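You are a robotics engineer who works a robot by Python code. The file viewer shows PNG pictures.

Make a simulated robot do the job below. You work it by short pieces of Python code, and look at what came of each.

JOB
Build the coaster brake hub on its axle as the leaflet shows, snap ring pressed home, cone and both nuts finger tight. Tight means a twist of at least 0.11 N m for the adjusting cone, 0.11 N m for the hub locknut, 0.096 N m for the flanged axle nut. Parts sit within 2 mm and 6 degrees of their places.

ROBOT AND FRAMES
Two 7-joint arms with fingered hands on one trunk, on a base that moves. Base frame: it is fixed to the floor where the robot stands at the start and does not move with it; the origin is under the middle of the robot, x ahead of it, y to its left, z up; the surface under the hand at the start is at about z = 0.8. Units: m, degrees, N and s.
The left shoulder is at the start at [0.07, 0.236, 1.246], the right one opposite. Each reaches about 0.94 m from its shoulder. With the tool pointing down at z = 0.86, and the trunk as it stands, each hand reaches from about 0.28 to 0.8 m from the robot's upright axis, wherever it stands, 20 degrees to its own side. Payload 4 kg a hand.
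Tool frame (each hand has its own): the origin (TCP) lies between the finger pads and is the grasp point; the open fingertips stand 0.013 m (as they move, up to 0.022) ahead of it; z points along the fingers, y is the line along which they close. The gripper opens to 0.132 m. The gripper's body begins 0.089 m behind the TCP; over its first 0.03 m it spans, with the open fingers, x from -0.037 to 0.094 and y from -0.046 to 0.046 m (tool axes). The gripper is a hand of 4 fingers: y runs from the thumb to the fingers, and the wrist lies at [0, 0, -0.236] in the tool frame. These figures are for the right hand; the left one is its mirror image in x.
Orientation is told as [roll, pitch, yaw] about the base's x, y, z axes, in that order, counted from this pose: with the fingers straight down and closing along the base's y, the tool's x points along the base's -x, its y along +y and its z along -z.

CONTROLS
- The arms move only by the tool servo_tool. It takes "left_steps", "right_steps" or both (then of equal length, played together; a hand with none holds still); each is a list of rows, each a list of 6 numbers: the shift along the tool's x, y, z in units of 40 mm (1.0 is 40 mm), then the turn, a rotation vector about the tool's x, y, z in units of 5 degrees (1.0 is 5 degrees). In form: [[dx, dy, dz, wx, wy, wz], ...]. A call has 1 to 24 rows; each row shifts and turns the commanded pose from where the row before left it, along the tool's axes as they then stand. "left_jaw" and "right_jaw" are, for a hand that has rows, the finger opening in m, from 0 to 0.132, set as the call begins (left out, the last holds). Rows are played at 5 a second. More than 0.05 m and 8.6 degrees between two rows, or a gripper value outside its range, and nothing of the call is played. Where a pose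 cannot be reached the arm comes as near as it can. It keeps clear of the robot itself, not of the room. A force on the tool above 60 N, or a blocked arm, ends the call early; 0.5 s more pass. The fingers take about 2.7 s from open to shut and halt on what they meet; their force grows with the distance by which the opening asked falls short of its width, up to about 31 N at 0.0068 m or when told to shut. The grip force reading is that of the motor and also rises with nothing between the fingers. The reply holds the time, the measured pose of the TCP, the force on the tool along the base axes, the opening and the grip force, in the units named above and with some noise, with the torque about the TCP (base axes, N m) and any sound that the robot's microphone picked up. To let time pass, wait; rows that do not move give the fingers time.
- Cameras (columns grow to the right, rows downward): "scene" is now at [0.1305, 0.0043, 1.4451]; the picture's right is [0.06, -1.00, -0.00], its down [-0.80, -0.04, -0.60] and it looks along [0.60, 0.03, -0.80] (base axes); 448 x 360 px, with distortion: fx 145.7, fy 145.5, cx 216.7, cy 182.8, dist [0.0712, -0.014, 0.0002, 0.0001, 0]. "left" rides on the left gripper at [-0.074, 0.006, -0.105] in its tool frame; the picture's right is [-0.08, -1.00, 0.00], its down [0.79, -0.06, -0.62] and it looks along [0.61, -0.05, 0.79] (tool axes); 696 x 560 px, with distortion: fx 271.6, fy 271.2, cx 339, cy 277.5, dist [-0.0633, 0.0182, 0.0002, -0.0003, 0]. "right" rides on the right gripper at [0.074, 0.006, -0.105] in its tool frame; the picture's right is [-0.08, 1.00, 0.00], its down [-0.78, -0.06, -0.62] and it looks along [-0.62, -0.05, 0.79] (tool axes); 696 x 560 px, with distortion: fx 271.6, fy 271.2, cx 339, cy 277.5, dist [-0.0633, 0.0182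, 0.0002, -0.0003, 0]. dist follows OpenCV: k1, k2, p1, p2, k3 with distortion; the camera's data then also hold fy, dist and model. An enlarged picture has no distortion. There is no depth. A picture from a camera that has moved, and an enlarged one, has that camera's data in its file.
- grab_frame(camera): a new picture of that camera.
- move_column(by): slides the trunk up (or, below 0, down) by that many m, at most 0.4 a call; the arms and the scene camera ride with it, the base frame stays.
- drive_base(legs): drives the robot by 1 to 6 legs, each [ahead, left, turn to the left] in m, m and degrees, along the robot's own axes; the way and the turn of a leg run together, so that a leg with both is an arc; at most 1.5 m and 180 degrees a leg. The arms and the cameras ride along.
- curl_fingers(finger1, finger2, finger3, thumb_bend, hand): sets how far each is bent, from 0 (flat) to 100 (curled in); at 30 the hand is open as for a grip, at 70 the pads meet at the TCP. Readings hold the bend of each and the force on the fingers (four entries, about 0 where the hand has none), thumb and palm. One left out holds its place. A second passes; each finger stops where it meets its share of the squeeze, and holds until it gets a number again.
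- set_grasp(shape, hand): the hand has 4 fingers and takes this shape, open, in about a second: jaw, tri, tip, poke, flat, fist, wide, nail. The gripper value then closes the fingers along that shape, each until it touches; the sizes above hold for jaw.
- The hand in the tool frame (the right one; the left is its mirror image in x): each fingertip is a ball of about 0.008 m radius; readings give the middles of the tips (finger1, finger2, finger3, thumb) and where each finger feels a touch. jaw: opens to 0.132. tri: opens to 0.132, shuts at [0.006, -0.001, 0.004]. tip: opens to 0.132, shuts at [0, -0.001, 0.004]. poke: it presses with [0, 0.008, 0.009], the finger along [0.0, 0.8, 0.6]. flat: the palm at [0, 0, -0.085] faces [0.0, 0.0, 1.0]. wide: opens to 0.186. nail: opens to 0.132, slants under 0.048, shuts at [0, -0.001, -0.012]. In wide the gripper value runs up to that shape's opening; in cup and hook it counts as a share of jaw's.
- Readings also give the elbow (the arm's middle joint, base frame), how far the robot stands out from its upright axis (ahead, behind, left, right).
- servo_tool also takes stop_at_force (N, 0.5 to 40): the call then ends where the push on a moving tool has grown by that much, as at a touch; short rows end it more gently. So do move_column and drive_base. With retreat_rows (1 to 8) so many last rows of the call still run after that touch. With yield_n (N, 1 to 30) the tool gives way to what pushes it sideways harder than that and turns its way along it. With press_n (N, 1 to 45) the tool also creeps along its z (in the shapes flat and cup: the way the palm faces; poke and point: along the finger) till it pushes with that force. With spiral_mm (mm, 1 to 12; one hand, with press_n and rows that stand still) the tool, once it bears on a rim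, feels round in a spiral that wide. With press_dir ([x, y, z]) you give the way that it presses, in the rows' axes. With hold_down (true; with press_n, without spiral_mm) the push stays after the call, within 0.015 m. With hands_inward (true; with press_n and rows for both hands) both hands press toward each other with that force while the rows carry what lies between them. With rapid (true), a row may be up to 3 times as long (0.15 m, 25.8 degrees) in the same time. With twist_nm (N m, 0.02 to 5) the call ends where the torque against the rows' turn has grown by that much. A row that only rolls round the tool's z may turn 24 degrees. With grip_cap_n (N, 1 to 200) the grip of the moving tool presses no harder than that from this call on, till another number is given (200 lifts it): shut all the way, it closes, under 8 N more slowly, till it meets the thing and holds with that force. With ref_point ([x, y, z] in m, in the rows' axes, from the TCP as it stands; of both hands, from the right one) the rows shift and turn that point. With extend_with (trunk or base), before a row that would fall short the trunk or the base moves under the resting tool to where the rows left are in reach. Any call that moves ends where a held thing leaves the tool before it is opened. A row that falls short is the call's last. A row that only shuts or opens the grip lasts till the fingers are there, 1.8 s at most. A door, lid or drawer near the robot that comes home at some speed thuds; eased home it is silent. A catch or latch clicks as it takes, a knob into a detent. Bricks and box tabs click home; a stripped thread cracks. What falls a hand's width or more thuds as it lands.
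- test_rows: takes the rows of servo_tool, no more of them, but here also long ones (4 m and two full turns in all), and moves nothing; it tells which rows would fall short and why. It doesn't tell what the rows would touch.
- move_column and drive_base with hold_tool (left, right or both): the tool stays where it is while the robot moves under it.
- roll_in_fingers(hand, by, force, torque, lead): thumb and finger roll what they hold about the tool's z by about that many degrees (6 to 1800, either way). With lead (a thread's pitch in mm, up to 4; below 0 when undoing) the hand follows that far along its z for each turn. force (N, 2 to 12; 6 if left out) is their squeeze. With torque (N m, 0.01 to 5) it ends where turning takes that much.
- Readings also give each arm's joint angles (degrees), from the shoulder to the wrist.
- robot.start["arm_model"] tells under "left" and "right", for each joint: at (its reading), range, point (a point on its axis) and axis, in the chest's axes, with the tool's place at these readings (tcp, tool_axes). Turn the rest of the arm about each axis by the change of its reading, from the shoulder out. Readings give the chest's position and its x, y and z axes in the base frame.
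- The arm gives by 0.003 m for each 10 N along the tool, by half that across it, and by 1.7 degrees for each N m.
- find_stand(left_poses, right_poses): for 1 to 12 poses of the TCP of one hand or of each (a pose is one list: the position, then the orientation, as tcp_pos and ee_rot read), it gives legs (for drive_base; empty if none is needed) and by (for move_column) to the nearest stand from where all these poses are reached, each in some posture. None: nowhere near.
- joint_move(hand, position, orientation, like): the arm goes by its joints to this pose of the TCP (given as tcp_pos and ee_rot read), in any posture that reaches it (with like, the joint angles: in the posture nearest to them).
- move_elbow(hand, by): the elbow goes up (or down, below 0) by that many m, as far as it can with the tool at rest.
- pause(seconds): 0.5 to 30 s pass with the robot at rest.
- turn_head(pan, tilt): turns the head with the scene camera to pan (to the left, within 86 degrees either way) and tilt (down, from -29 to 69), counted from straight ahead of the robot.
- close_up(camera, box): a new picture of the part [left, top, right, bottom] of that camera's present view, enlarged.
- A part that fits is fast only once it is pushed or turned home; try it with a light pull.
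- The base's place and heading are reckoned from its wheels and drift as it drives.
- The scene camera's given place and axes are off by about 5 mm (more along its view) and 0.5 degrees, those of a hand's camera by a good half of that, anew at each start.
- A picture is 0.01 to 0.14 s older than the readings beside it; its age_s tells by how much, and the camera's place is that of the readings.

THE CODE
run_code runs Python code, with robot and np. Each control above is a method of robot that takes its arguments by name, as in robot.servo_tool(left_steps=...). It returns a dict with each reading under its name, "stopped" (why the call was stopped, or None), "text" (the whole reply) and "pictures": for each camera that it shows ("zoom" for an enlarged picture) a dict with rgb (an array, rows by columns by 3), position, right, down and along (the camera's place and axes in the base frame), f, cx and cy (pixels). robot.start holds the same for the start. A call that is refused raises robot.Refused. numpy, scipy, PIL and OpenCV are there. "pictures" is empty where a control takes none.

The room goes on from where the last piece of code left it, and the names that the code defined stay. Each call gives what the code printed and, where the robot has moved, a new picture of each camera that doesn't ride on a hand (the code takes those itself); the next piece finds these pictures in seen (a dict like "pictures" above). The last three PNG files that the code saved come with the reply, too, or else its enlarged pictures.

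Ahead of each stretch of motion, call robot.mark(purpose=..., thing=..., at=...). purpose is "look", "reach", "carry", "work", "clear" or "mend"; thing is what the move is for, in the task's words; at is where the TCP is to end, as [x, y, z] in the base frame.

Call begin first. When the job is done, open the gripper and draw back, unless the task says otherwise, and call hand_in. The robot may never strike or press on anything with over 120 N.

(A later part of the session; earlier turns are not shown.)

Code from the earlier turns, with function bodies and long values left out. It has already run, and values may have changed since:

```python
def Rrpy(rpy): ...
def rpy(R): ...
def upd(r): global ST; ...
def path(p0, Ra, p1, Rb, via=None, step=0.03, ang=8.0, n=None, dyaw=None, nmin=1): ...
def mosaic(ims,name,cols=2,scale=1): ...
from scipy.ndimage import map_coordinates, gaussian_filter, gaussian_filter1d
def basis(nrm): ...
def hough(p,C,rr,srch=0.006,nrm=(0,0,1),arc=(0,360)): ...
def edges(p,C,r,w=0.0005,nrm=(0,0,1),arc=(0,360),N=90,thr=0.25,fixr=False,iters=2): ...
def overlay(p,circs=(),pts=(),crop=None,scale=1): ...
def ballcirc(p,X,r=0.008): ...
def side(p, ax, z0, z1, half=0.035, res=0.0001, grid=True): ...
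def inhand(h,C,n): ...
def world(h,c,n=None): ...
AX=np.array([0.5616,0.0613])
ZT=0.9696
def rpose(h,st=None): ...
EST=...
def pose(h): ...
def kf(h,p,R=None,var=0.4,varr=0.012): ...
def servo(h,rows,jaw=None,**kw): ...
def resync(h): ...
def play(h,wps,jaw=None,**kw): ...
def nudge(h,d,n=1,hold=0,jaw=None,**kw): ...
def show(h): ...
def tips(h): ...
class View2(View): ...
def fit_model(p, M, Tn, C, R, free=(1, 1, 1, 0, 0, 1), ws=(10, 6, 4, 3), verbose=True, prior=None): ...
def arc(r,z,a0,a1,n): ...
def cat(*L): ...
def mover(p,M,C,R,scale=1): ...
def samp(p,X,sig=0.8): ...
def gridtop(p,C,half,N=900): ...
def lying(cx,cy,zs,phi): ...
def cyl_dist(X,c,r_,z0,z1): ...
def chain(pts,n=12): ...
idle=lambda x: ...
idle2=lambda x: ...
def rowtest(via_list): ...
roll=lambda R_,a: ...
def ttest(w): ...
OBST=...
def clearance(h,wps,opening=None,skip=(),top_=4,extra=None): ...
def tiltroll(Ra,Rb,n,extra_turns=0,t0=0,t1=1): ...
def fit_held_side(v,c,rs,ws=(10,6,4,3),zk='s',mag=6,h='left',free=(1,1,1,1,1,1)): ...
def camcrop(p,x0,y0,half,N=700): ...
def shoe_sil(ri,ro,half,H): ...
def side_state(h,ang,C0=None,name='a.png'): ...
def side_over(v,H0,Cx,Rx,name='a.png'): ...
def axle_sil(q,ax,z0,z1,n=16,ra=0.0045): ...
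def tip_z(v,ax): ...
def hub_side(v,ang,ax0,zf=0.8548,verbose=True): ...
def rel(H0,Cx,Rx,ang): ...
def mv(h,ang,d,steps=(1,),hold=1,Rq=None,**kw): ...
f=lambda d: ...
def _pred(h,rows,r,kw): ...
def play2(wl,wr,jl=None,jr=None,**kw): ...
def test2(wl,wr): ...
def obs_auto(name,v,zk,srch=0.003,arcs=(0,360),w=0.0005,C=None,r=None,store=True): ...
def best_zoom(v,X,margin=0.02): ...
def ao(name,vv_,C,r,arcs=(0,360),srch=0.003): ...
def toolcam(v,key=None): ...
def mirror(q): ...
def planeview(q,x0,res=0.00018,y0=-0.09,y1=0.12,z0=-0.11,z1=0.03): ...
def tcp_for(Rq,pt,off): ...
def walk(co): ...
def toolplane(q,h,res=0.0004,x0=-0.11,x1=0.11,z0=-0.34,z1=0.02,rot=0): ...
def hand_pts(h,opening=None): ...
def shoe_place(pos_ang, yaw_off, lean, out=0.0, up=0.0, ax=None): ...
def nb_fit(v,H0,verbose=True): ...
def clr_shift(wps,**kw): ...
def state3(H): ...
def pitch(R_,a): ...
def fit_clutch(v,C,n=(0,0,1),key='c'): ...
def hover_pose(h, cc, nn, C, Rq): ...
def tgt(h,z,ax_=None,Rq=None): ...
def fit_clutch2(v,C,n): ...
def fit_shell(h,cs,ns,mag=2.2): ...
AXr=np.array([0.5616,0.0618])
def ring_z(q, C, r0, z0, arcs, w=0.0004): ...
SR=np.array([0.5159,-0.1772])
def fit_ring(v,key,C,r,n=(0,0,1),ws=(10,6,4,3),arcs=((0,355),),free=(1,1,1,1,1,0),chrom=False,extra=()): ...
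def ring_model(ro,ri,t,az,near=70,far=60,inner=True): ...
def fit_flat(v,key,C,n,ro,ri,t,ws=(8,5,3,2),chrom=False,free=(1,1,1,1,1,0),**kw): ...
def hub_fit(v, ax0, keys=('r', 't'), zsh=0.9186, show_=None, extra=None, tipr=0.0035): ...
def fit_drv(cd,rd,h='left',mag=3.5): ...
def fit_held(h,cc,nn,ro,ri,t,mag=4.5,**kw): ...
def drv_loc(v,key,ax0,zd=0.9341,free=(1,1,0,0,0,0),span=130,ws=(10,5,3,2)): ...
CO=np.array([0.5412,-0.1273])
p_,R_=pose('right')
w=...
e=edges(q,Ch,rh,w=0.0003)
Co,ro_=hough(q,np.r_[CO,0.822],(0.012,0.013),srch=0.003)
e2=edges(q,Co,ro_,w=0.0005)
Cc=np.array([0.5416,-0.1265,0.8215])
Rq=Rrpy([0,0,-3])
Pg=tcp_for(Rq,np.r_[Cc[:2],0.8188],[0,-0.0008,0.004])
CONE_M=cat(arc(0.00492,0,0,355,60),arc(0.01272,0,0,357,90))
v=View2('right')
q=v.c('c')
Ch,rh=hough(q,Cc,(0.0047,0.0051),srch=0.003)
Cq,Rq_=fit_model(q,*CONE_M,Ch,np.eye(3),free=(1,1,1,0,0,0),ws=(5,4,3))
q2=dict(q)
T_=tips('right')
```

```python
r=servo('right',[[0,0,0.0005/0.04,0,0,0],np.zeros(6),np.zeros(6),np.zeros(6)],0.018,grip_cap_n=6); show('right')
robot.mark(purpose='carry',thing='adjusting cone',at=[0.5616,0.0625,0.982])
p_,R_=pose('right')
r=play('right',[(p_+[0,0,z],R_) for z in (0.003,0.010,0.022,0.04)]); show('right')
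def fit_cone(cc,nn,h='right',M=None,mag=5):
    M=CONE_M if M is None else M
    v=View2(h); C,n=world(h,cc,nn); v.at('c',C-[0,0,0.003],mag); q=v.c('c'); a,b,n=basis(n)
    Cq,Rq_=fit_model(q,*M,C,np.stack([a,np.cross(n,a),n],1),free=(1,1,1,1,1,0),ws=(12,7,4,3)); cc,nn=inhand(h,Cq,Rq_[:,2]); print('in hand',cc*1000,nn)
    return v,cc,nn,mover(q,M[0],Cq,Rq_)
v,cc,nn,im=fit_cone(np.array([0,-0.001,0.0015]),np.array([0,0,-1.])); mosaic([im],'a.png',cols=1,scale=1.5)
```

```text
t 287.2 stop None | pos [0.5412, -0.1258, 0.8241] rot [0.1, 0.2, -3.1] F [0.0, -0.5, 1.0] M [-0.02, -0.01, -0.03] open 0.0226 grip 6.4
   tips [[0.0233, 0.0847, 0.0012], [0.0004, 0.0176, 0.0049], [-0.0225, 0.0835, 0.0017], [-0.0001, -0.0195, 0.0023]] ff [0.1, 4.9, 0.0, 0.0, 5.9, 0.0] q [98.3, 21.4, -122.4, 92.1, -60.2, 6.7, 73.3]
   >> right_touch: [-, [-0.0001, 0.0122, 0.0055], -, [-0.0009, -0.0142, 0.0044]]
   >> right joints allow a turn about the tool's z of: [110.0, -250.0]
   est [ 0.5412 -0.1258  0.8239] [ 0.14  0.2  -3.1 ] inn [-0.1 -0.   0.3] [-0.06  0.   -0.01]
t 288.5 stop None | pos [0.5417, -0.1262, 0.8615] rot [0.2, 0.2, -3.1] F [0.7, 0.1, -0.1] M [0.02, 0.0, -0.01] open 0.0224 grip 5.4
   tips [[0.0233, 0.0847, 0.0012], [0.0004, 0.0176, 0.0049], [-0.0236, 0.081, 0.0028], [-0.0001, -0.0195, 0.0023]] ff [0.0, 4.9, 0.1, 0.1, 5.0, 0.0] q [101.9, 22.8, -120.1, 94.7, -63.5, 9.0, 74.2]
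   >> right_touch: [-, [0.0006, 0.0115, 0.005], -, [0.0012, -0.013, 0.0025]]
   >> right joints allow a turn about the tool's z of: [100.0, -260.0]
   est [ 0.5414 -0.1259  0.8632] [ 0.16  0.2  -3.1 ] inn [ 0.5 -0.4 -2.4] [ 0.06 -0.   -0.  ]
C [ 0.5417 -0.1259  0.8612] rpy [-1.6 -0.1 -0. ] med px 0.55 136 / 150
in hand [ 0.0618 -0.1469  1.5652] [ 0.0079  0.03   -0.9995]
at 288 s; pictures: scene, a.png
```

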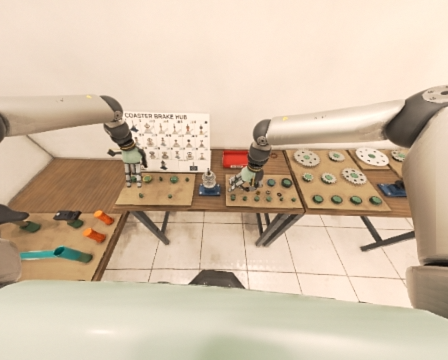

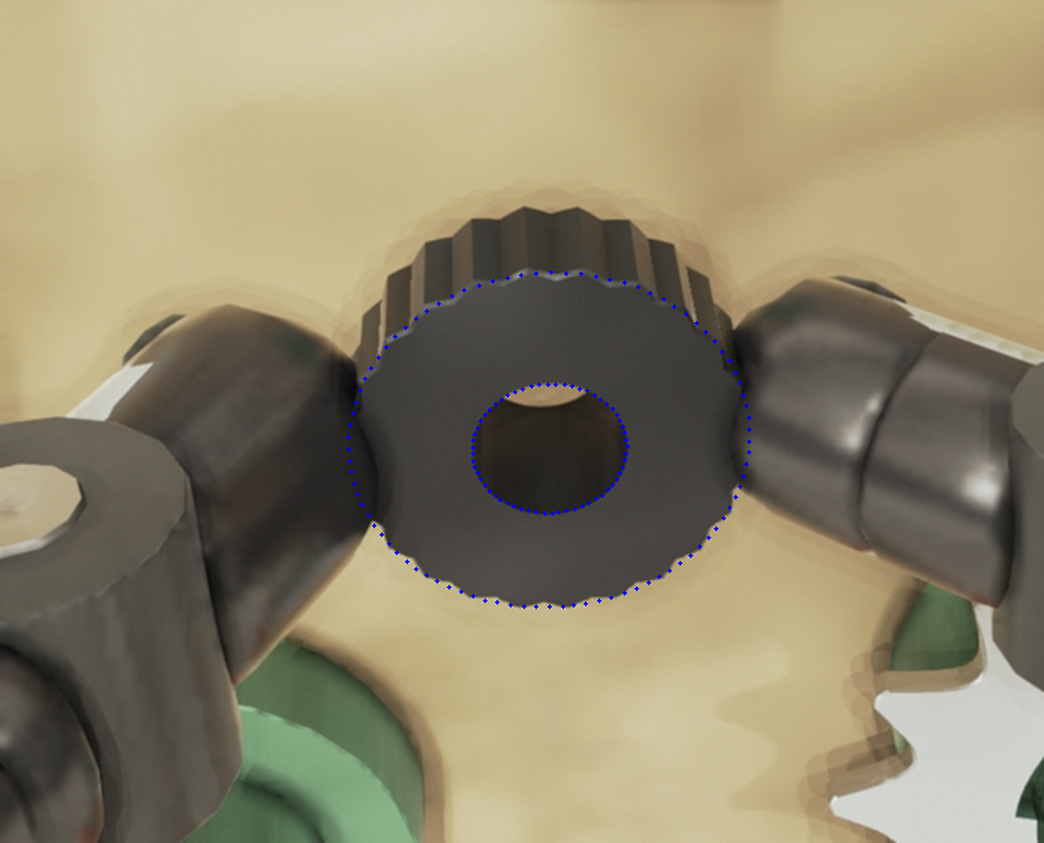

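```python
p_,R_=pose('right'); Rq=Rrpy([1,0,0]); Ph=np.r_[0.5622,0.0619,ZT+0.013+0.02]-Rq@cc
w=path(p_,R_,Ph,Rq,via=[[0.545,-0.10,0.96],[0.555,0.0,1.015],Ph+[0,-0.008,0.006]],n=12); clearance('right',w,top_=3)
r=play('right',w+[w[-1]]); show('right')
v,cc,nn,im=fit_cone(cc,nn); v.at('d',np.r_[AX,0.935],4.2); Cd,im1=drv_loc(v,'d',AXr)
q=v.c('c'); M=cat(*axle_sil(q,Cd[:2],0.950,0.962)); Ca,_=fit_model(q,*M,np.r_[Cd[:2],0],np.eye(3),free=(0,1,0,0,0,0),ws=(8,4,2))
q2=dict(q); q2['rgb']=im; mosaic([mover(q2,M[0],Ca,np.eye(3)),im1],'a.png'); print(world('right',cc,nn))
```

```text
clear: [('axle', np.float64(21.8), 6, 'idletip'), ('sprocket', np.float64(37.3), 0, 'idletip'), ('stBpin', np.float64(40.0), 0, 'ftip')]
t 291.5 stop None | pos [0.562, 0.0631, 1.0047] rot [1.2, -0.2, 0.0] F [0.2, 0.1, -0.2] M [-0.02, -0.01, 0.01] open 0.0224 grip 6.0
   tips [[0.0233, 0.0847, 0.0012], [0.0004, 0.0176, 0.0049], [-0.0236, 0.081, 0.0028], [-0.0001, -0.0195, 0.0023]] ff [0.0, 5.0, 0.0, 0.0, 5.1, 0.1] q [113.5, -3.9, -113.4, 73.6, -71.1, 29.3, 77.9]
   >> right_touch: [-, [0.001, 0.0118, 0.0047], -, [0.0003, -0.0131, 0.0035]]
   >> right joints allow a turn about the tool's z of: [100.0, -280.0]
   est [0.5621 0.0627 1.0045] [ 1.13 -0.13  0.  ] inn [-0.3  1.1  0.5] [ 0.2 -0.2  0. ]
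C [0.5621 0.0621 1.0031] rpy [-0.4 -0.5 -0. ] med px 0.81 134 / 150
in hand [-0.137 -0.159  1.755] [ 0.0064  0.028  -0.9996]
C [0.5621 0.0616 0.9341] rpy [0. 0. 0.] med px 0.53 119 / 122
C [0.5621 0.0615 0.    ] rpy [0. 0. 0.] med px 0.49 32 / 32
(array([0.5621, 0.0621, 1.0031]), array([-0.0088,  0.0077,  0.9999]))
at 291 s; pictures: scene, a.png
```

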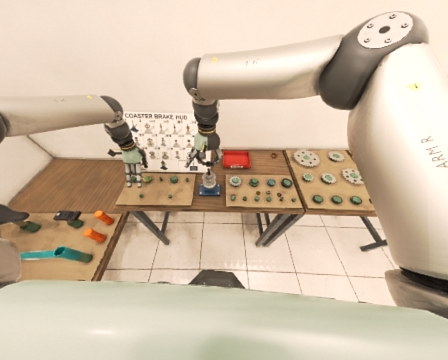

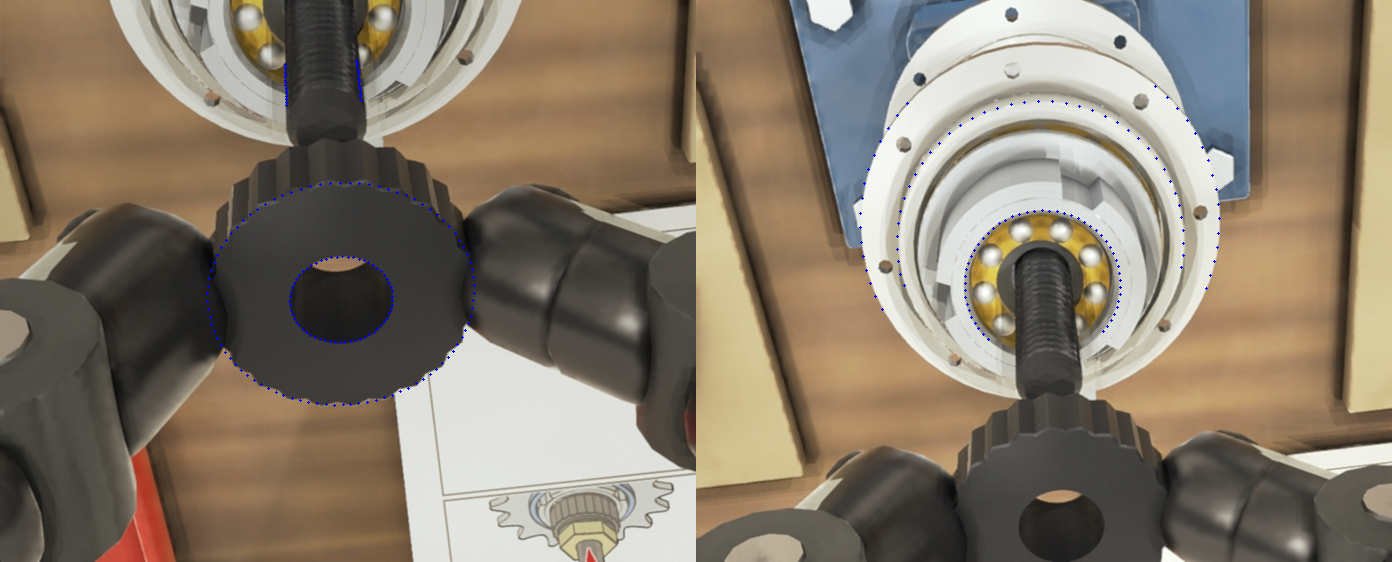

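```python
axl=np.array([0.5620,0.06165])
r=play('right',[tgt('right',z) for z in (0.994,0.987)])
r=play('right',[tgt('right',z) for z in (0.985,0.983,0.981,0.979,0.977,0.975,0.973)],stop_at_force=2.5); show('right')
v,c2,n2,im=fit_cone(cc,nn); mosaic([im],'a.png',cols=1,scale=1.5); print(r['text'][-500:])
```

```text
t 294.5 stop None | pos [0.5622, 0.063, 0.975] rot [1.2, -0.2, 0.0] F [-0.1, -1.0, -0.8] M [0.01, -0.01, -0.01] open 0.0224 grip 6.1
   tips [[0.0233, 0.0847, 0.0012], [0.0004, 0.0176, 0.0049], [-0.0236, 0.081, 0.0028], [-0.0001, -0.0195, 0.0023]] ff [0.0, 4.8, 0.1, 0.0, 5.1, 0.1] q [111.7, -4.3, -115.7, 74.2, -67.9, 28.0, 79.3]
   >> right_touch: [-, [0.0, 0.0123, 0.005], -, [0.0005, -0.0124, 0.0025]]
   >> right joints allow a turn about the tool's z of: [100.0, -270.0]
   est [0.5619 0.0621 0.9748] [ 1.19 -0.2  -0.02] inn [0.3 1.2 0.2] [ 0.02 -0.    0.03]
C [0.5621 0.062  0.9735] rpy [-0.5  1.8 -0. ] med px 0.49 132 / 150
in hand [-0.0336 -0.1818  1.4657] [-0.0343  0.0291 -0.999 ]
, [0.0, 0.0123, 0.005], -, [0.0005, -0.0124, 0.0025]]
right_joint angles: [111.7, -4.3, -115.7, 74.2, -67.9, 28.0, 79.3]
right_elbow: [0.3966, -0.1829, 1.3558]
right joints allow a turn about the tool's z of: [100.0, -270.0]
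trunk travel left (down, up): [-0.722, 0.218]
robot x, y, heading: [0.0005, 0.001, 0.1]
stands out: [0.678, 0.288, 0.533, 0.296]
chest position: [0.0051, 0.0023, 1.2409]
chest axes: [[1.0, 0.0, -0.0043], [0.0, 1.0, -0.0016], [0.0043, 0.0016, 1.0]]
head pan, tilt: [3.2, 53.1]
at 295 s; pictures: scene, a.png
```

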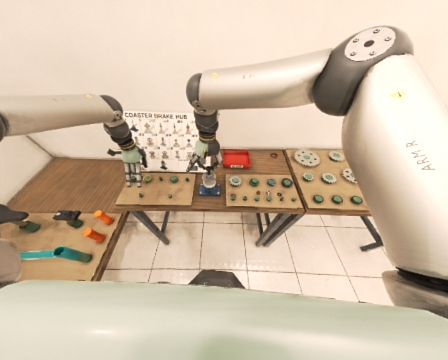

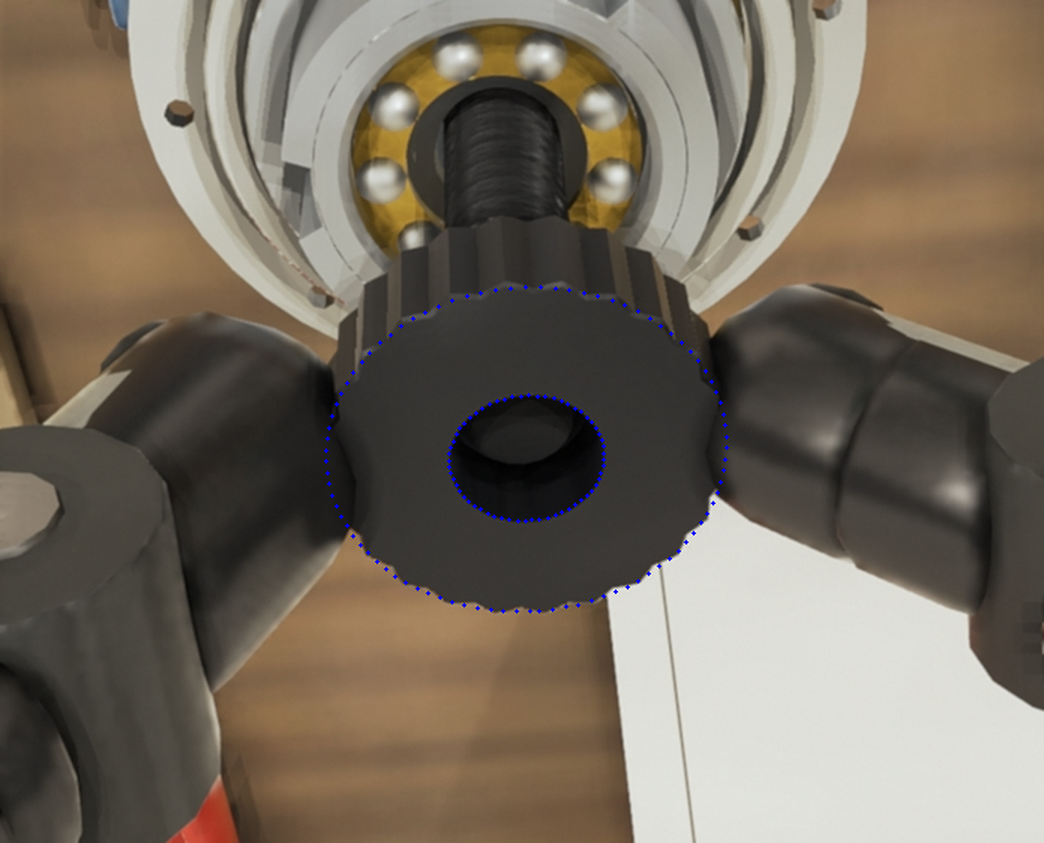

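```python
axl=axl+[-0.0005,0]
r=play('right',[tgt('right',z) for z in np.arange(0.970,0.9455,-0.003)],stop_at_force=2.5); show('right')
v,c2,n2,im=fit_cone(cc,n2); v.at('t',np.r_[AX,ZT-0.005],6); mosaic([im,v.z['t']],'a.png'); print([l for l in r['text'].split('\n') if ':' not in l or 'sound' in l])
```

```text
t 297.0 stop stopped in row 9 (right hand): the force on the tool changed by as much as was asked; the commanded pose now lies on the row's line, as far along as the tool got | pos [0.5604, 0.0616, 0.9496] rot [1.2, -0.2, 0.0] F [1.3, 1.0, 0.0] M [-0.05, 0.01, -0.02] open 0.021 grip 5.9
   tips [[0.0233, 0.0847, 0.0012], [0.0004, 0.0176, 0.0049], [-0.0236, 0.081, 0.0028], [-0.0001, -0.0195, 0.0023]] ff [0.1, 5.0, 0.1, 0.1, 4.3, 0.0] q [109.0, -4.1, -116.3, 74.4, -66.6, 25.4, 79.7]
   >> right_touch: [-, [0.0001, 0.0136, 0.0053], -, [-0.0002, -0.012, 0.0033]]
   >> right joints allow a turn about the tool's z of: [100.0, -270.0]
   >> stopped in row 9 (right hand): the force on the tool changed by as much as was asked; the commanded pose now lies on the row's line, as far along as the tool got
   est [0.561  0.0617 0.9496] [ 1.19 -0.2  -0.  ] inn [-1.  -0.2  1.8] [ 0.03 -0.02  0.01]
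C [0.5638 0.0618 0.9449] rpy [ 0.9 -1.4 -0. ] med px 1.36 133 / 150
in hand [-2.4692 -0.004   4.9252] [ 0.0202  0.004  -0.9998]
[]
at 297 s; pictures: scene, a.png
```

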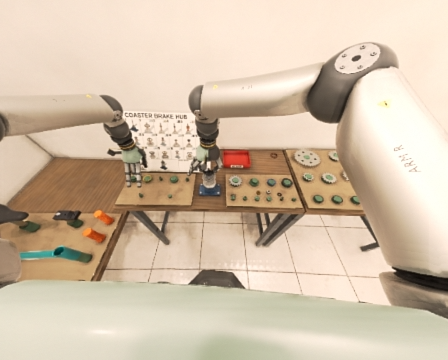

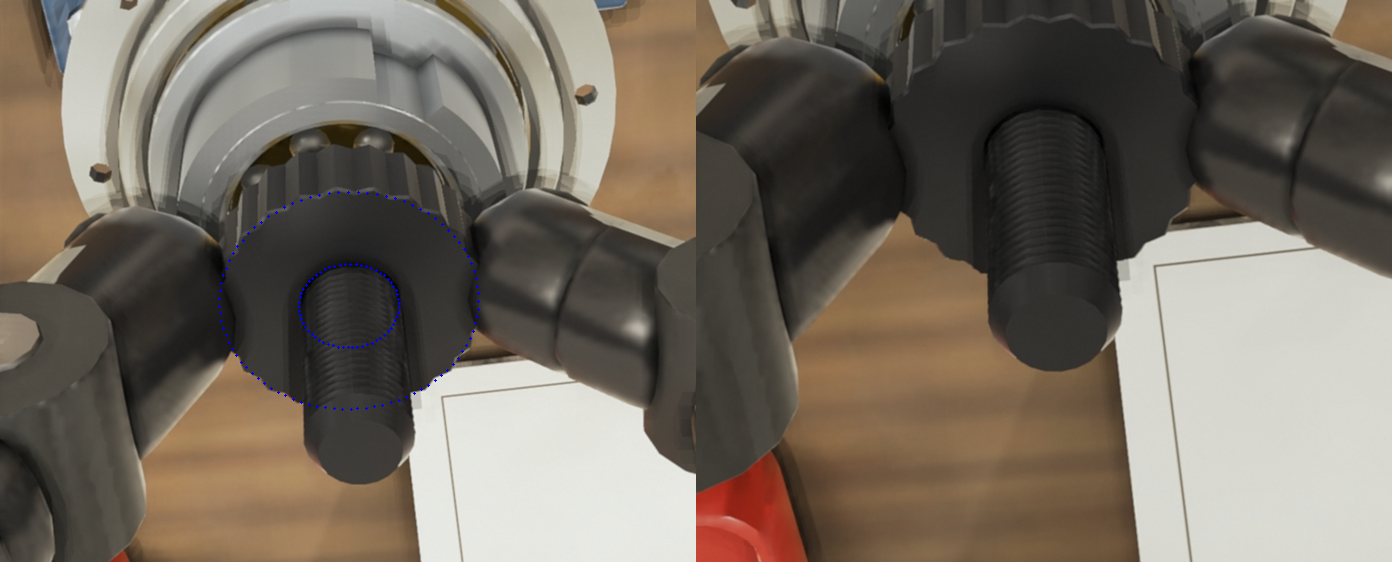

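```python
def axis_fit(v,ax0,body='shell',mag=3.2,name=None,Mb=None,zb=None):
    # axis x,y and the view's height error, from the axle's tip and a lower ring
    ax0=np.array(ax0[:2],float); v.at('t',np.r_[ax0,ZT],6); v.at('b',np.r_[ax0,0.925],mag); q=v.c('b'); qt=v.c('t'); o=q['position']
    az=np.degrees(np.arctan2(*(o[:2]-ax0)[::-1]))
    Ct,rt=hough(qt,np.r_[ax0,ZT],(0.0034,0.0036),srch=0.0025); et=edges(qt,Ct,0.0035,w=0.0003)
    M=cat(arc(0.025,0,az-75,az+75,40),arc(0.032,-0.0059,az-75,az+75,40)) if Mb is None else Mb; zb=0.9186 if zb is None else zb
    Cs,_=fit_model(q,*M,np.r_[et['C'][:2],zb],np.eye(3),free=(1,1,0,0,0,0),ws=(6,3,2),verbose=False)
    z2=zb+M[0][:,2].mean(); near=Cs[:2]+M[0][:,:2].mean(0)
    k1=(et['C'][:2]-o[:2])/(o[2]-ZT); k2=(near-o[:2])/(o[2]-z2)
    A=np.array([[1,0,k1[0]],[0,1,k1[1]],[1,0,k2[0]],[0,1,k2[1]]]); s=np.linalg.lstsq(np.r_[A,[[0,0,0.15]]],np.r_[et['C'][:2]-ax0,Cs[:2]-ax0,0],rcond=None)[0]
    print('tip',et['C'][:2],round(et['r']*1000,2),'body',Cs[:2],'-> axis',ax0+s[:2],'dz',round(s[2]*1000,2))
    v.ims=[mover(q,M[0],Cs,np.eye(3)),overlay(qt,[(et['C'],et['r'])])]
    if name: mosaic(v.ims,name)
    return np.r_[ax0+s[:2],s[2]]
def top_z(v,key,H,r,z0,arcs,srch=0.004):
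    # height of a coaxial circle by scanning the edge strength
    q=v.c(key); th=np.radians(np.concatenate([np.arange(a,b,3.) for a,b in arcs])); D=np.c_[np.cos(th),np.sin(th),0*th]
    zs=np.arange(z0-srch,z0+srch,0.00005); S=[]
    for z in zs:
        X=np.r_[H[:2],z+H[2]]+D*r; S.append(np.sqrt(np.linalg.norm(samp(q,X+D*0.00012)-samp(q,X-D*0.00012),axis=-1)).mean())
    S=gaussian_filter1d(np.array(S),2); pk=[i for i in range(1,len(S)-1) if S[i]>S[i-1] and S[i]>=S[i+1]]; pk=sorted(pk,key=lambda i:-S[i])[:3]
    print('z candidates',[(round(float(zs[i]),5),round(float(S[i]),2)) for i in pk]); return zs[pk[0]]
H=axis_fit(v,axl)
z1=top_z(v,'c',H,0.01272,0.948,[(120,240),(30,60),(300,330)]); z2=top_z(v,'c',H,0.00492,0.948,[(120,240)])
mosaic(v.ims+[overlay(v.c('c'),[(H+[0,0,z1],0.01272),(H+[0,0,z2],0.00492)])],'a.png')
print('axis in hand',inhand('right',H+[0,0,z1],[0,0,1]))
```

```text
tip [0.5614 0.0619] 3.52 body [0.5617 0.062 ] -> axis [0.5619 0.062 ] dz -0.59
z candidates [(0.94795, 5.12), (0.94475, 1.85), (0.94415, 1.81)]
z candidates [(0.94875, 4.45), (0.94965, 3.75), (0.94785, 3.31)]
axis in hand (array([-0.0006,  0.0003,  0.0025]), array([-0.0035,  0.0203, -0.9998]))
at 297 s; pictures: a.png
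```

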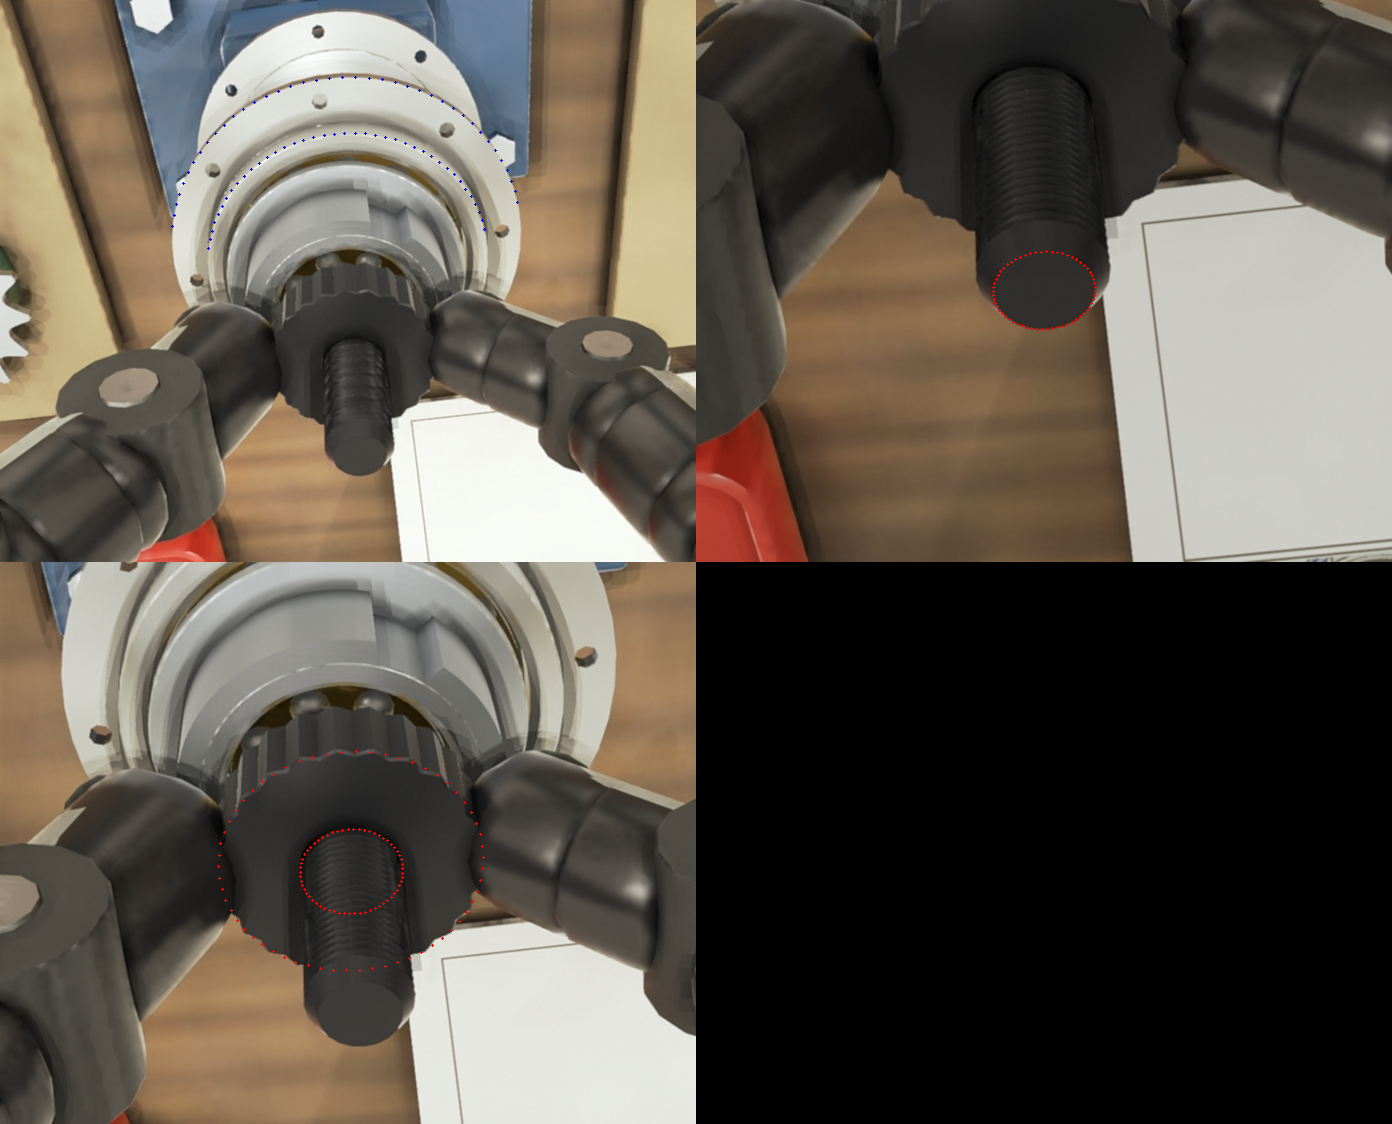

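```python
robot.mark(purpose='work',thing='adjusting cone',at=[0.5616,0.0628,0.946])
r=servo('right',[np.zeros(6),[-0.0006/0.04,0.0009/0.04,0.0015/0.04,0,0,0]],0.031,grip_cap_n=200); show('right')
def rollit(h,**kw):
    r=upd(robot.roll_in_fingers(hand=h,**kw)); p_,R_=rpose(h); E=EST[h]
    E['vp']=E['vp']+np.array([0.3,0.3,30]); E['vr']+=1; kf(h,p_,R_); E['last']=p_
    show(h); print('\n'.join(l for l in r['text'].split('\n') if not any(l.startswith(k) for k in ('left','right_','chest','head','trunk','robot x','stands','t:')))); return r
r=rollit('right',by=720,force=6,torque=0.16,lead=1.0)
v=View2('right'); H=axis_fit(v,H); v.at('c',np.r_[AX,0.944],5)
z1=top_z(v,'c',H,0.01272,0.947,[(120,240),(30,60),(300,330)])
mosaic([overlay(v.c('c'),[(H+[0,0,z1],0.01272)]),v.full],'a.png'); print('axis in hand',inhand('right',H+[0,0,z1],[0,0,1]))
```

```text
t 298.7 stop None | pos [0.5607, 0.0614, 0.9491] rot [1.2, -0.3, 0.0] F [0.3, 0.2, -0.8] M [0.0, -0.02, -0.03] open 0.03 grip 0.1
   tips [[0.0227, 0.0945, -0.0054], [-0.0007, 0.0245, 0.0049], [-0.0226, 0.1007, -0.0108], [-0.0001, -0.0253, 0.0045]] ff [0.0, 0.0, 0.1, 0.0, 0.0, 0.0] q [109.0, -4.2, -116.4, 74.2, -66.6, 25.4, 79.6]
   >> right joints allow a turn about the tool's z of: [100.0, -270.0]
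   est [0.5616 0.0623 0.9486] [ 1.18 -0.24  0.01] inn [-1.2 -1.2  0.8] [ 0.03 -0.1  -0.01]
t 349.4 stop None | pos [0.5602, 0.0626, 0.948] rot [1.0, 0.6, -0.3] F [0.0, 0.2, -0.1] M [0.03, -0.02, -0.01] open 0.0287 grip 0.0
   tips [[0.0236, 0.1022, -0.0126], [-0.0002, 0.0232, 0.0052], [-0.0232, 0.1033, -0.0111], [-0.0001, -0.0253, 0.0045]] ff [0.0, 0.0, 0.0, 0.1, 0.0, 0.0] q [98.0, -2.4, -98.9, 67.4, -83.6, 11.6, 70.2]
   >> fingers rolled: 720.0
   >> strokes: 5
   est [0.5609 0.0625 0.948 ] [ 1.    0.59 -0.3 ] inn [-1.2 -1.2  0.8] [ 0.03 -0.1  -0.01]
fingers rolled: 720.0
strokes: 5
tip [0.5623 0.0629] 3.54 body [0.5623 0.063 ] -> axis [0.5623 0.0629] dz 0.07
z candidates [(0.9459, 4.91), (0.9431, 1.93), (0.944, 1.89)]
axis in hand (array([-0.0012,  0.0005,  0.0022]), array([ 0.0115,  0.0173, -0.9998]))
at 349 s; pictures: scene, a.png
```

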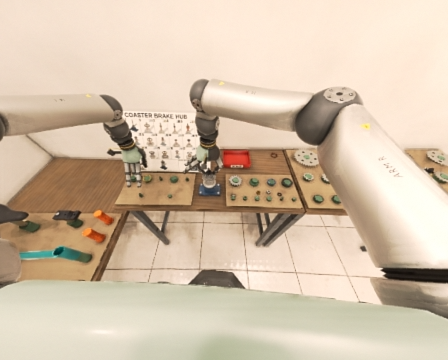

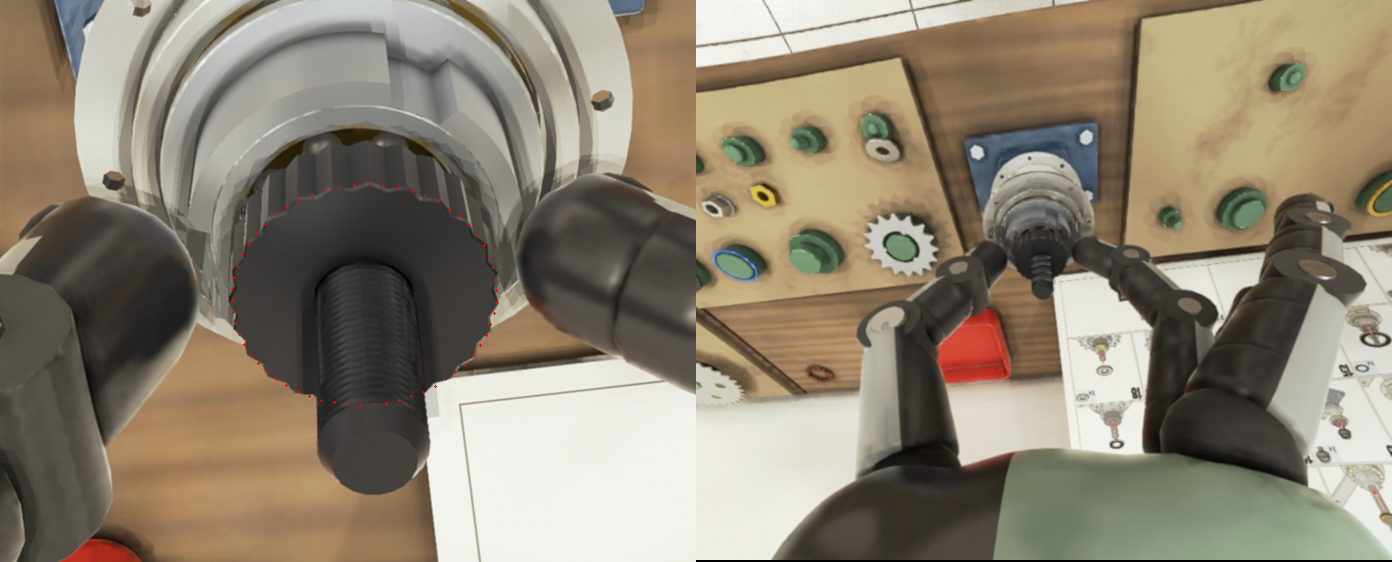

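```python
p_,R_=pose('right'); Rq=Rrpy([0.8,0,0]); 
r=play('right',[(np.r_[H[:2],p_[2]]-Rq@np.array([0,-0.0005,0.004])*[1,1,0],Rq)])
r=rollit('right',by=720,force=6,torque=0.16,lead=1.0)
v=View2('right'); H=axis_fit(v,H); v.at('c',np.r_[AX,0.944],5); az=rpy(pose('right')[1])[2]+180
z1=top_z(v,'c',H,0.01272,0.945,[(az-60,az+60),(az-150,az-120),(az+120,az+150)])
mosaic([overlay(v.c('c'),[(H+[0,0,z1],0.01272)]),v.full],'a.png'); print('axis in hand',inhand('right',H+[0,0,z1],[0,0,1]))
```

```text
t 398.2 stop None | pos [0.5615, 0.0622, 0.9475] rot [0.9, -0.4, -0.4] F [0.1, 0.8, -0.8] M [0.01, -0.02, 0.0] open 0.0255 grip 0.1
   tips [[0.0229, 0.1018, -0.0111], [0.0002, 0.0222, 0.0063], [-0.0232, 0.1033, -0.0111], [-0.0002, -0.0238, 0.004]] ff [0.0, 0.0, 0.1, 0.0, 0.0, 0.0] q [98.8, -2.1, -99.4, 68.8, -83.0, 11.3, 71.5]
   >> fingers rolled: 720.0
   >> strokes: 5
   est [0.562  0.0627 0.9475] [ 0.9 -0.4 -0.4] inn [ 1.  -0.7 -0.4] [ 0.2 -0.4 -0.2]
fingers rolled: 720.0
strokes: 5
tip [0.5626 0.0629] 3.55 body [0.5625 0.063 ] -> axis [0.5625 0.0629] dz 0.1
z candidates [(0.9439, 4.8), (0.94125, 1.62), (0.9473, 1.21)]
axis in hand (array([-0.0006,  0.0003,  0.0032]), array([-0.0075,  0.016 , -0.9998]))
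at 398 s; pictures: scene, a.png
```

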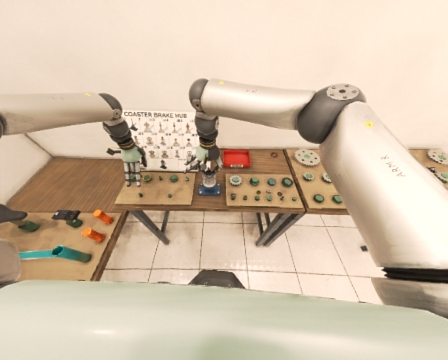

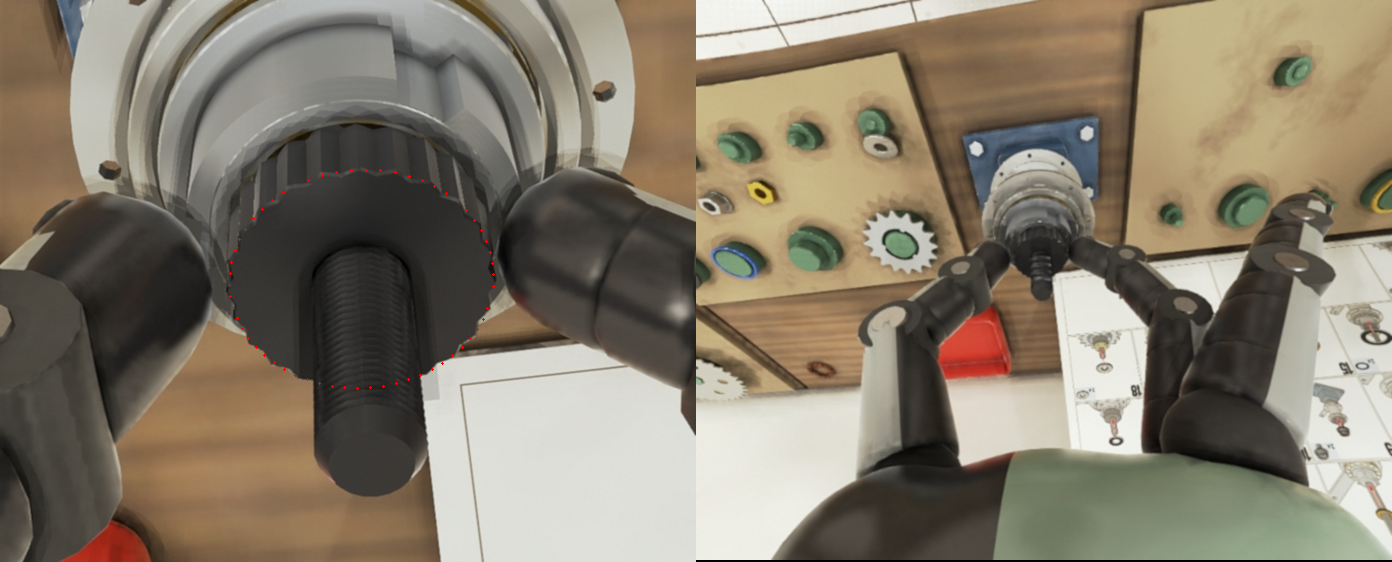

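```python
r=rollit('right',by=540,force=6,torque=0.16,lead=1.0)
v=View2('right'); H=axis_fit(v,H); v.at('c',np.r_[AX,0.942],5); az=rpy(pose('right')[1])[2]+180
z1=top_z(v,'c',H,0.01272,0.9435,[(az-60,az+60),(az-150,az-120),(az+120,az+150)])
mosaic([overlay(v.c('c'),[(H+[0,0,z1],0.01272)]),v.full],'a.png'); print('axis in hand',inhand('right',H+[0,0,z1],[0,0,1]))
```

```text
t 468.8 stop None | pos [0.5756, 0.0687, 0.9496] rot [0.3, 0.7, 54.7] F [1.0, -0.2, 0.2] M [-0.02, -0.02, 0.0] open 0.0512 grip 0.1
   tips [[0.0235, 0.1036, -0.0125], [0.0007, 0.0353, 0.0053], [-0.0232, 0.1008, -0.0104], [0.0002, -0.0342, 0.003]] ff [0.1, 0.0, 0.1, 0.1, 0.1, 0.1] q [101.5, -7.3, -105.6, 60.7, -81.3, 18.5, 13.0]
   >> fingers rolled: 506.0
   >> strokes: 8
   est [0.569  0.0658 0.9496] [ 0.3   0.68 54.05] inn [ 1.  -0.7 -0.4] [ 0.2 -0.4 -0.2]
fingers rolled: 506.0
strokes: 8
tip [0.5643 0.0603] 3.5 body [0.5652 0.0606] -> axis [0.5652 0.0611] dz -1.51
z candidates [(0.9406, 2.28), (0.94725, 2.17), (0.9434, 2.15)]
axis in hand (array([0.008 , 0.001 , 0.0107]), array([ 0.0139,  0.0054, -0.9999]))
at 469 s; pictures: scene, a.png
```

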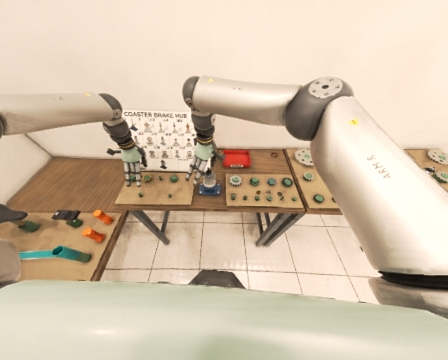

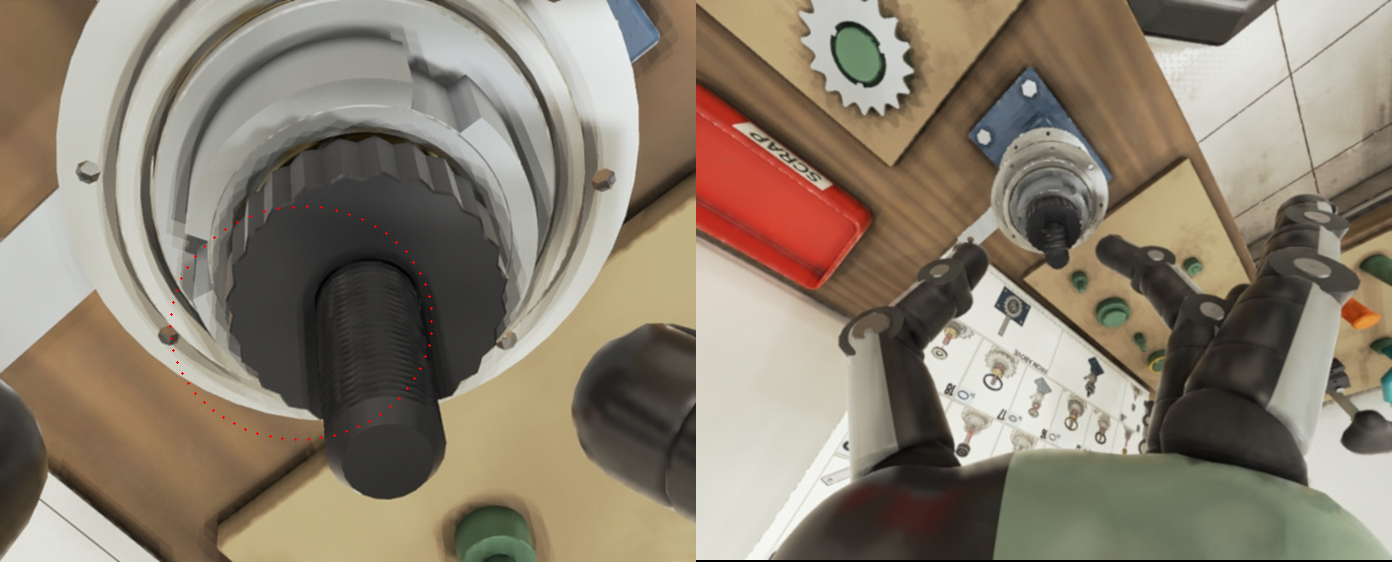

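```python
print(r['text']); print({k:v_ for k,v_ in r.items() if k not in ('text','pictures') and not k.startswith(('left_','right_'))})
resync('right')
v=View2('right'); H=axis_fit(v,np.array([0.562,0.062])); v.at('c',np.r_[AX,0.942],5); az=rpy(pose('right')[1])[2]+180
z1=top_z(v,'c',H,0.01272,0.9435,[(az-150,az+150)])
mosaic([overlay(v.c('c'),[(H+[0,0,z1],0.01272)],scale=2)],'a.png',cols=1); print('axis in hand',inhand('right',H+[0,0,z1],[0,0,1]))
```

```text
t: 468.8
left_tcp_pos: [0.6041, 0.3984, 0.8781]
left_ee_rot: [1.7, 0.2, 92.0]
left_force: [-0.6, 0.4, 0.2]
left_mean force: [-0.03, -0.12, -0.1]
left_moment: [-0.01, -0.02, 0.0]
left_opening: 0.0554
left_grasp_force: 0.2
left_shape: tip
left_bend: [2.0, 53.0, 0.0, 53.0]
left_finger forces: [0.0, 0.1, 0.0, 0.1, 0.0, 0.1]
left_fingertips: [[-0.0233, 0.101, -0.0101], [-0.0004, 0.0358, 0.0053], [0.0232, 0.1025, -0.0126], [0.0002, -0.0368, 0.0035]]
left_joint angles: [104.7, 42.2, -127.6, 72.4, -67.9, 19.4, -58.0]
left_elbow: [0.342, 0.447, 1.2867]
right_tcp_pos: [0.5756, 0.0687, 0.9496]
right_ee_rot: [0.3, 0.7, 54.7]
right_force: [1.0, -0.2, 0.2]
right_mean force: [1.35, 0.43, 0.91]
right_moment: [-0.02, -0.02, 0.0]
right_opening: 0.0512
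right_grasp_force: 0.1
right_shape: tip
right_bend: [1.0, 54.0, 2.0, 55.0]
right_finger forces: [0.1, 0.0, 0.1, 0.1, 0.1, 0.1]
right_fingertips: [[0.0235, 0.1036, -0.0125], [0.0007, 0.0353, 0.0053], [-0.0232, 0.1008, -0.0104], [0.0002, -0.0342, 0.003]]
right_joint angles: [101.5, -7.3, -105.6, 60.7, -81.3, 18.5, 13.0]
right_elbow: [0.4057, -0.162, 1.2954]
trunk travel left (down, up): [-0.713, 0.227]
robot x, y, heading: [0.0005, 0.001, 0.1]
stands out: [0.678, 0.288, 0.533, 0.298]
chest position: [0.0046, 0.0023, 1.237]
chest axes: [[1.0, 0.0, -0.0043], [0.0, 1.0, -0.0018], [0.0043, 0.0018, 1.0]]
head pan, tilt: [3.2, 53.1]
fingers rolled: 506.0
strokes: 8
{'stopped': None, 't': 468.8, 'trunk travel left (down, up)': [-0.713, 0.227], 'robot x, y, heading': [0.0005, 0.001, 0.1], 'stands out': [0.678, 0.288, 0.533, 0.298], 'chest position': [0.0046, 0.0023, 1.237], 'chest axes': [[1.0, 0.0, -0.0043], [0.0, 1.0, -0.0018], [0.0043, 0.0018, 1.0]], 'head pan, tilt': [3.2, 53.1], 'fingers rolled': 506.0, 'strokes': 8}
tip [0.5621 0.0625] 3.53 body [0.5626 0.0625] -> axis [0.5625 0.0627] dz -0.54
z candidates [(0.9441, 4.9), (0.94645, 3.08), (0.94075, 2.22)]
axis in hand (array([0.0124, 0.0072, 0.0062]), array([ 0.0122,  0.0052, -0.9999]))
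at 469 s; pictures: a.png
```

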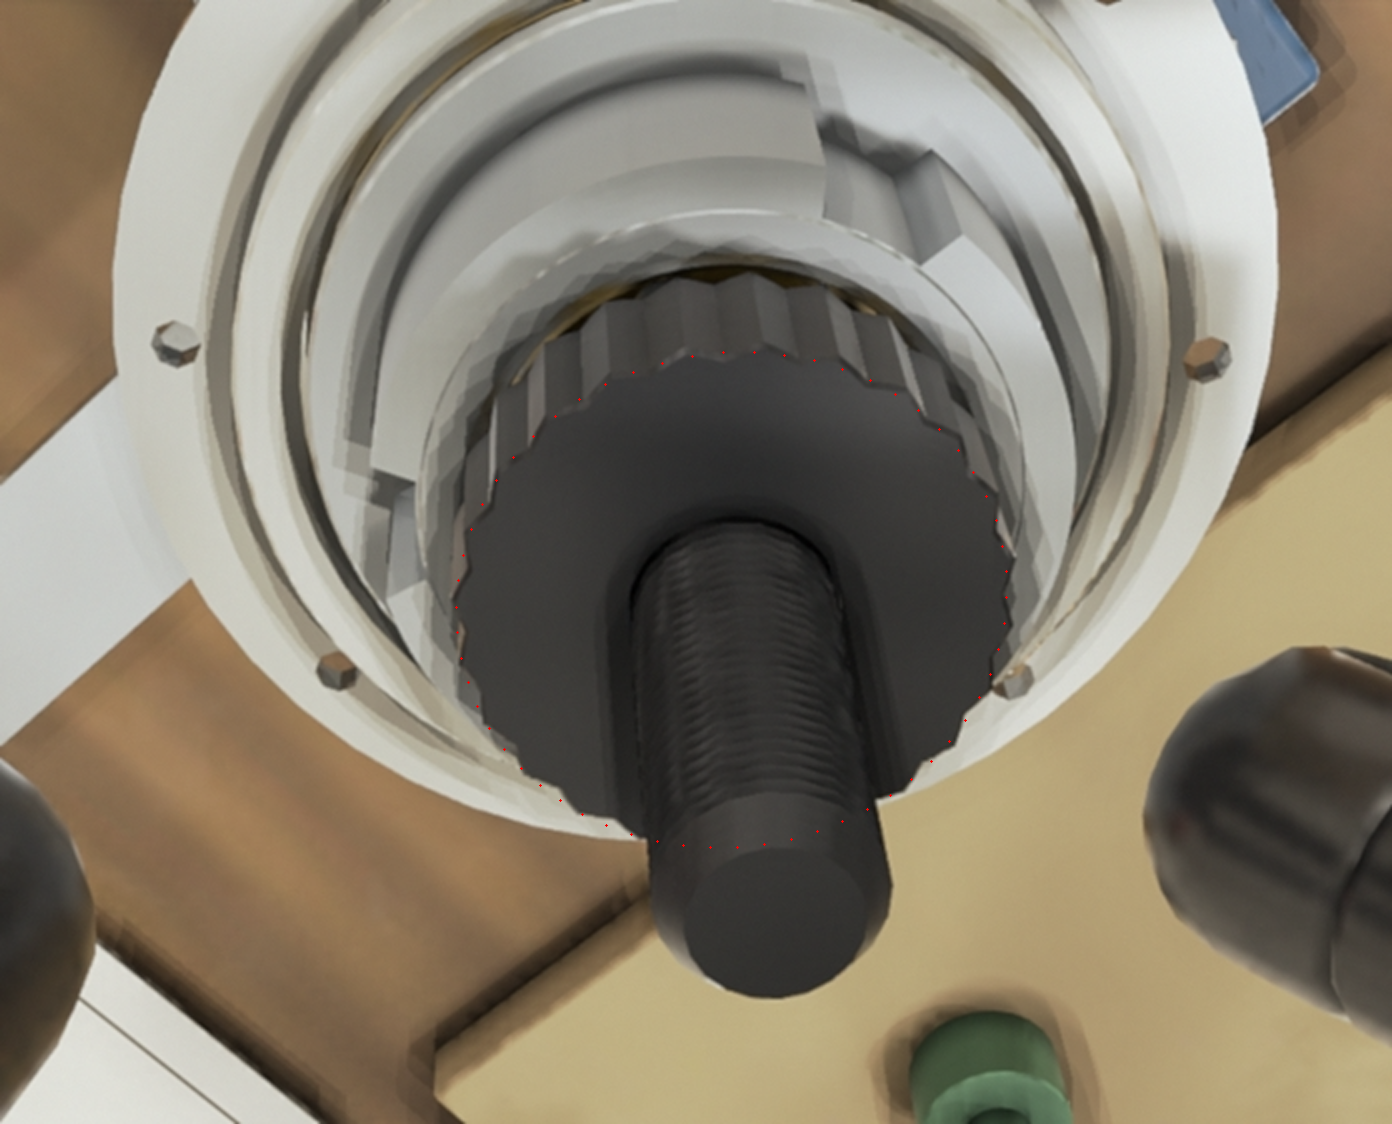

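```python
robot.mark(purpose='mend',thing='adjusting cone',at=[0.5616,0.0625,0.947])
Rq=Rrpy([2,0,55]); Pg=tcp_for(Rq,np.r_[H[:2],0.9431+H[2]],[0,-0.0006,0.0037])
p_,R_=pose('right'); r=play('right',[((p_+Pg)/2,Rq),(Pg,Rq),(Pg,Rq)],jaw=0.036); show('right')
v=View2('right'); H=axis_fit(v,H); print('axis in hand',inhand('right',H+[0,0,0.944],[0,0,1]))
v.at('c',np.r_[AX,0.942],4); q=v.c('c'); T_=tips('right'); print(T_[[1,3]]-H*[0,0,1])
mosaic([overlay(q,[ballcirc(q,T_[1]),ballcirc(q,T_[3],0.009),(H+[0,0,0.944],0.01272)],scale=1.5)],'a.png',cols=1)
```

```text
t 469.9 stop None | pos [0.5606, 0.063, 0.9461] rot [1.8, -0.1, 54.8] F [-0.5, -0.5, 0.5] M [-0.03, 0.03, 0.0] open 0.0356 grip 0.1
   tips [[0.0237, 0.1032, -0.0123], [0.0002, 0.0249, 0.0049], [-0.0225, 0.0993, -0.0093], [-0.0001, -0.0264, 0.0027]] ff [0.0, 0.0, 0.0, 0.0, 0.0, 0.1] q [100.8, -3.4, -105.5, 67.8, -78.3, 17.6, 16.8]
   >> right joints allow a turn about the tool's z of: [160.0, -220.0]
   est [0.5613 0.063  0.9462] [ 1.89 -0.05 54.89] inn [-1.5 -0.  -0.2] [-0.03 -0.22 -0.2 ]
tip [0.5617 0.0627] 3.52 body [0.562  0.0627] -> axis [0.562  0.0629] dz -0.36
axis in hand (array([ 0.    , -0.0008,  0.0024]), array([-0.0009,  0.0329, -0.9995]))
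[[0.5408 0.0776 0.9423]
 [0.583  0.0482 0.9428]]
at 470 s; pictures: scene, a.png
```

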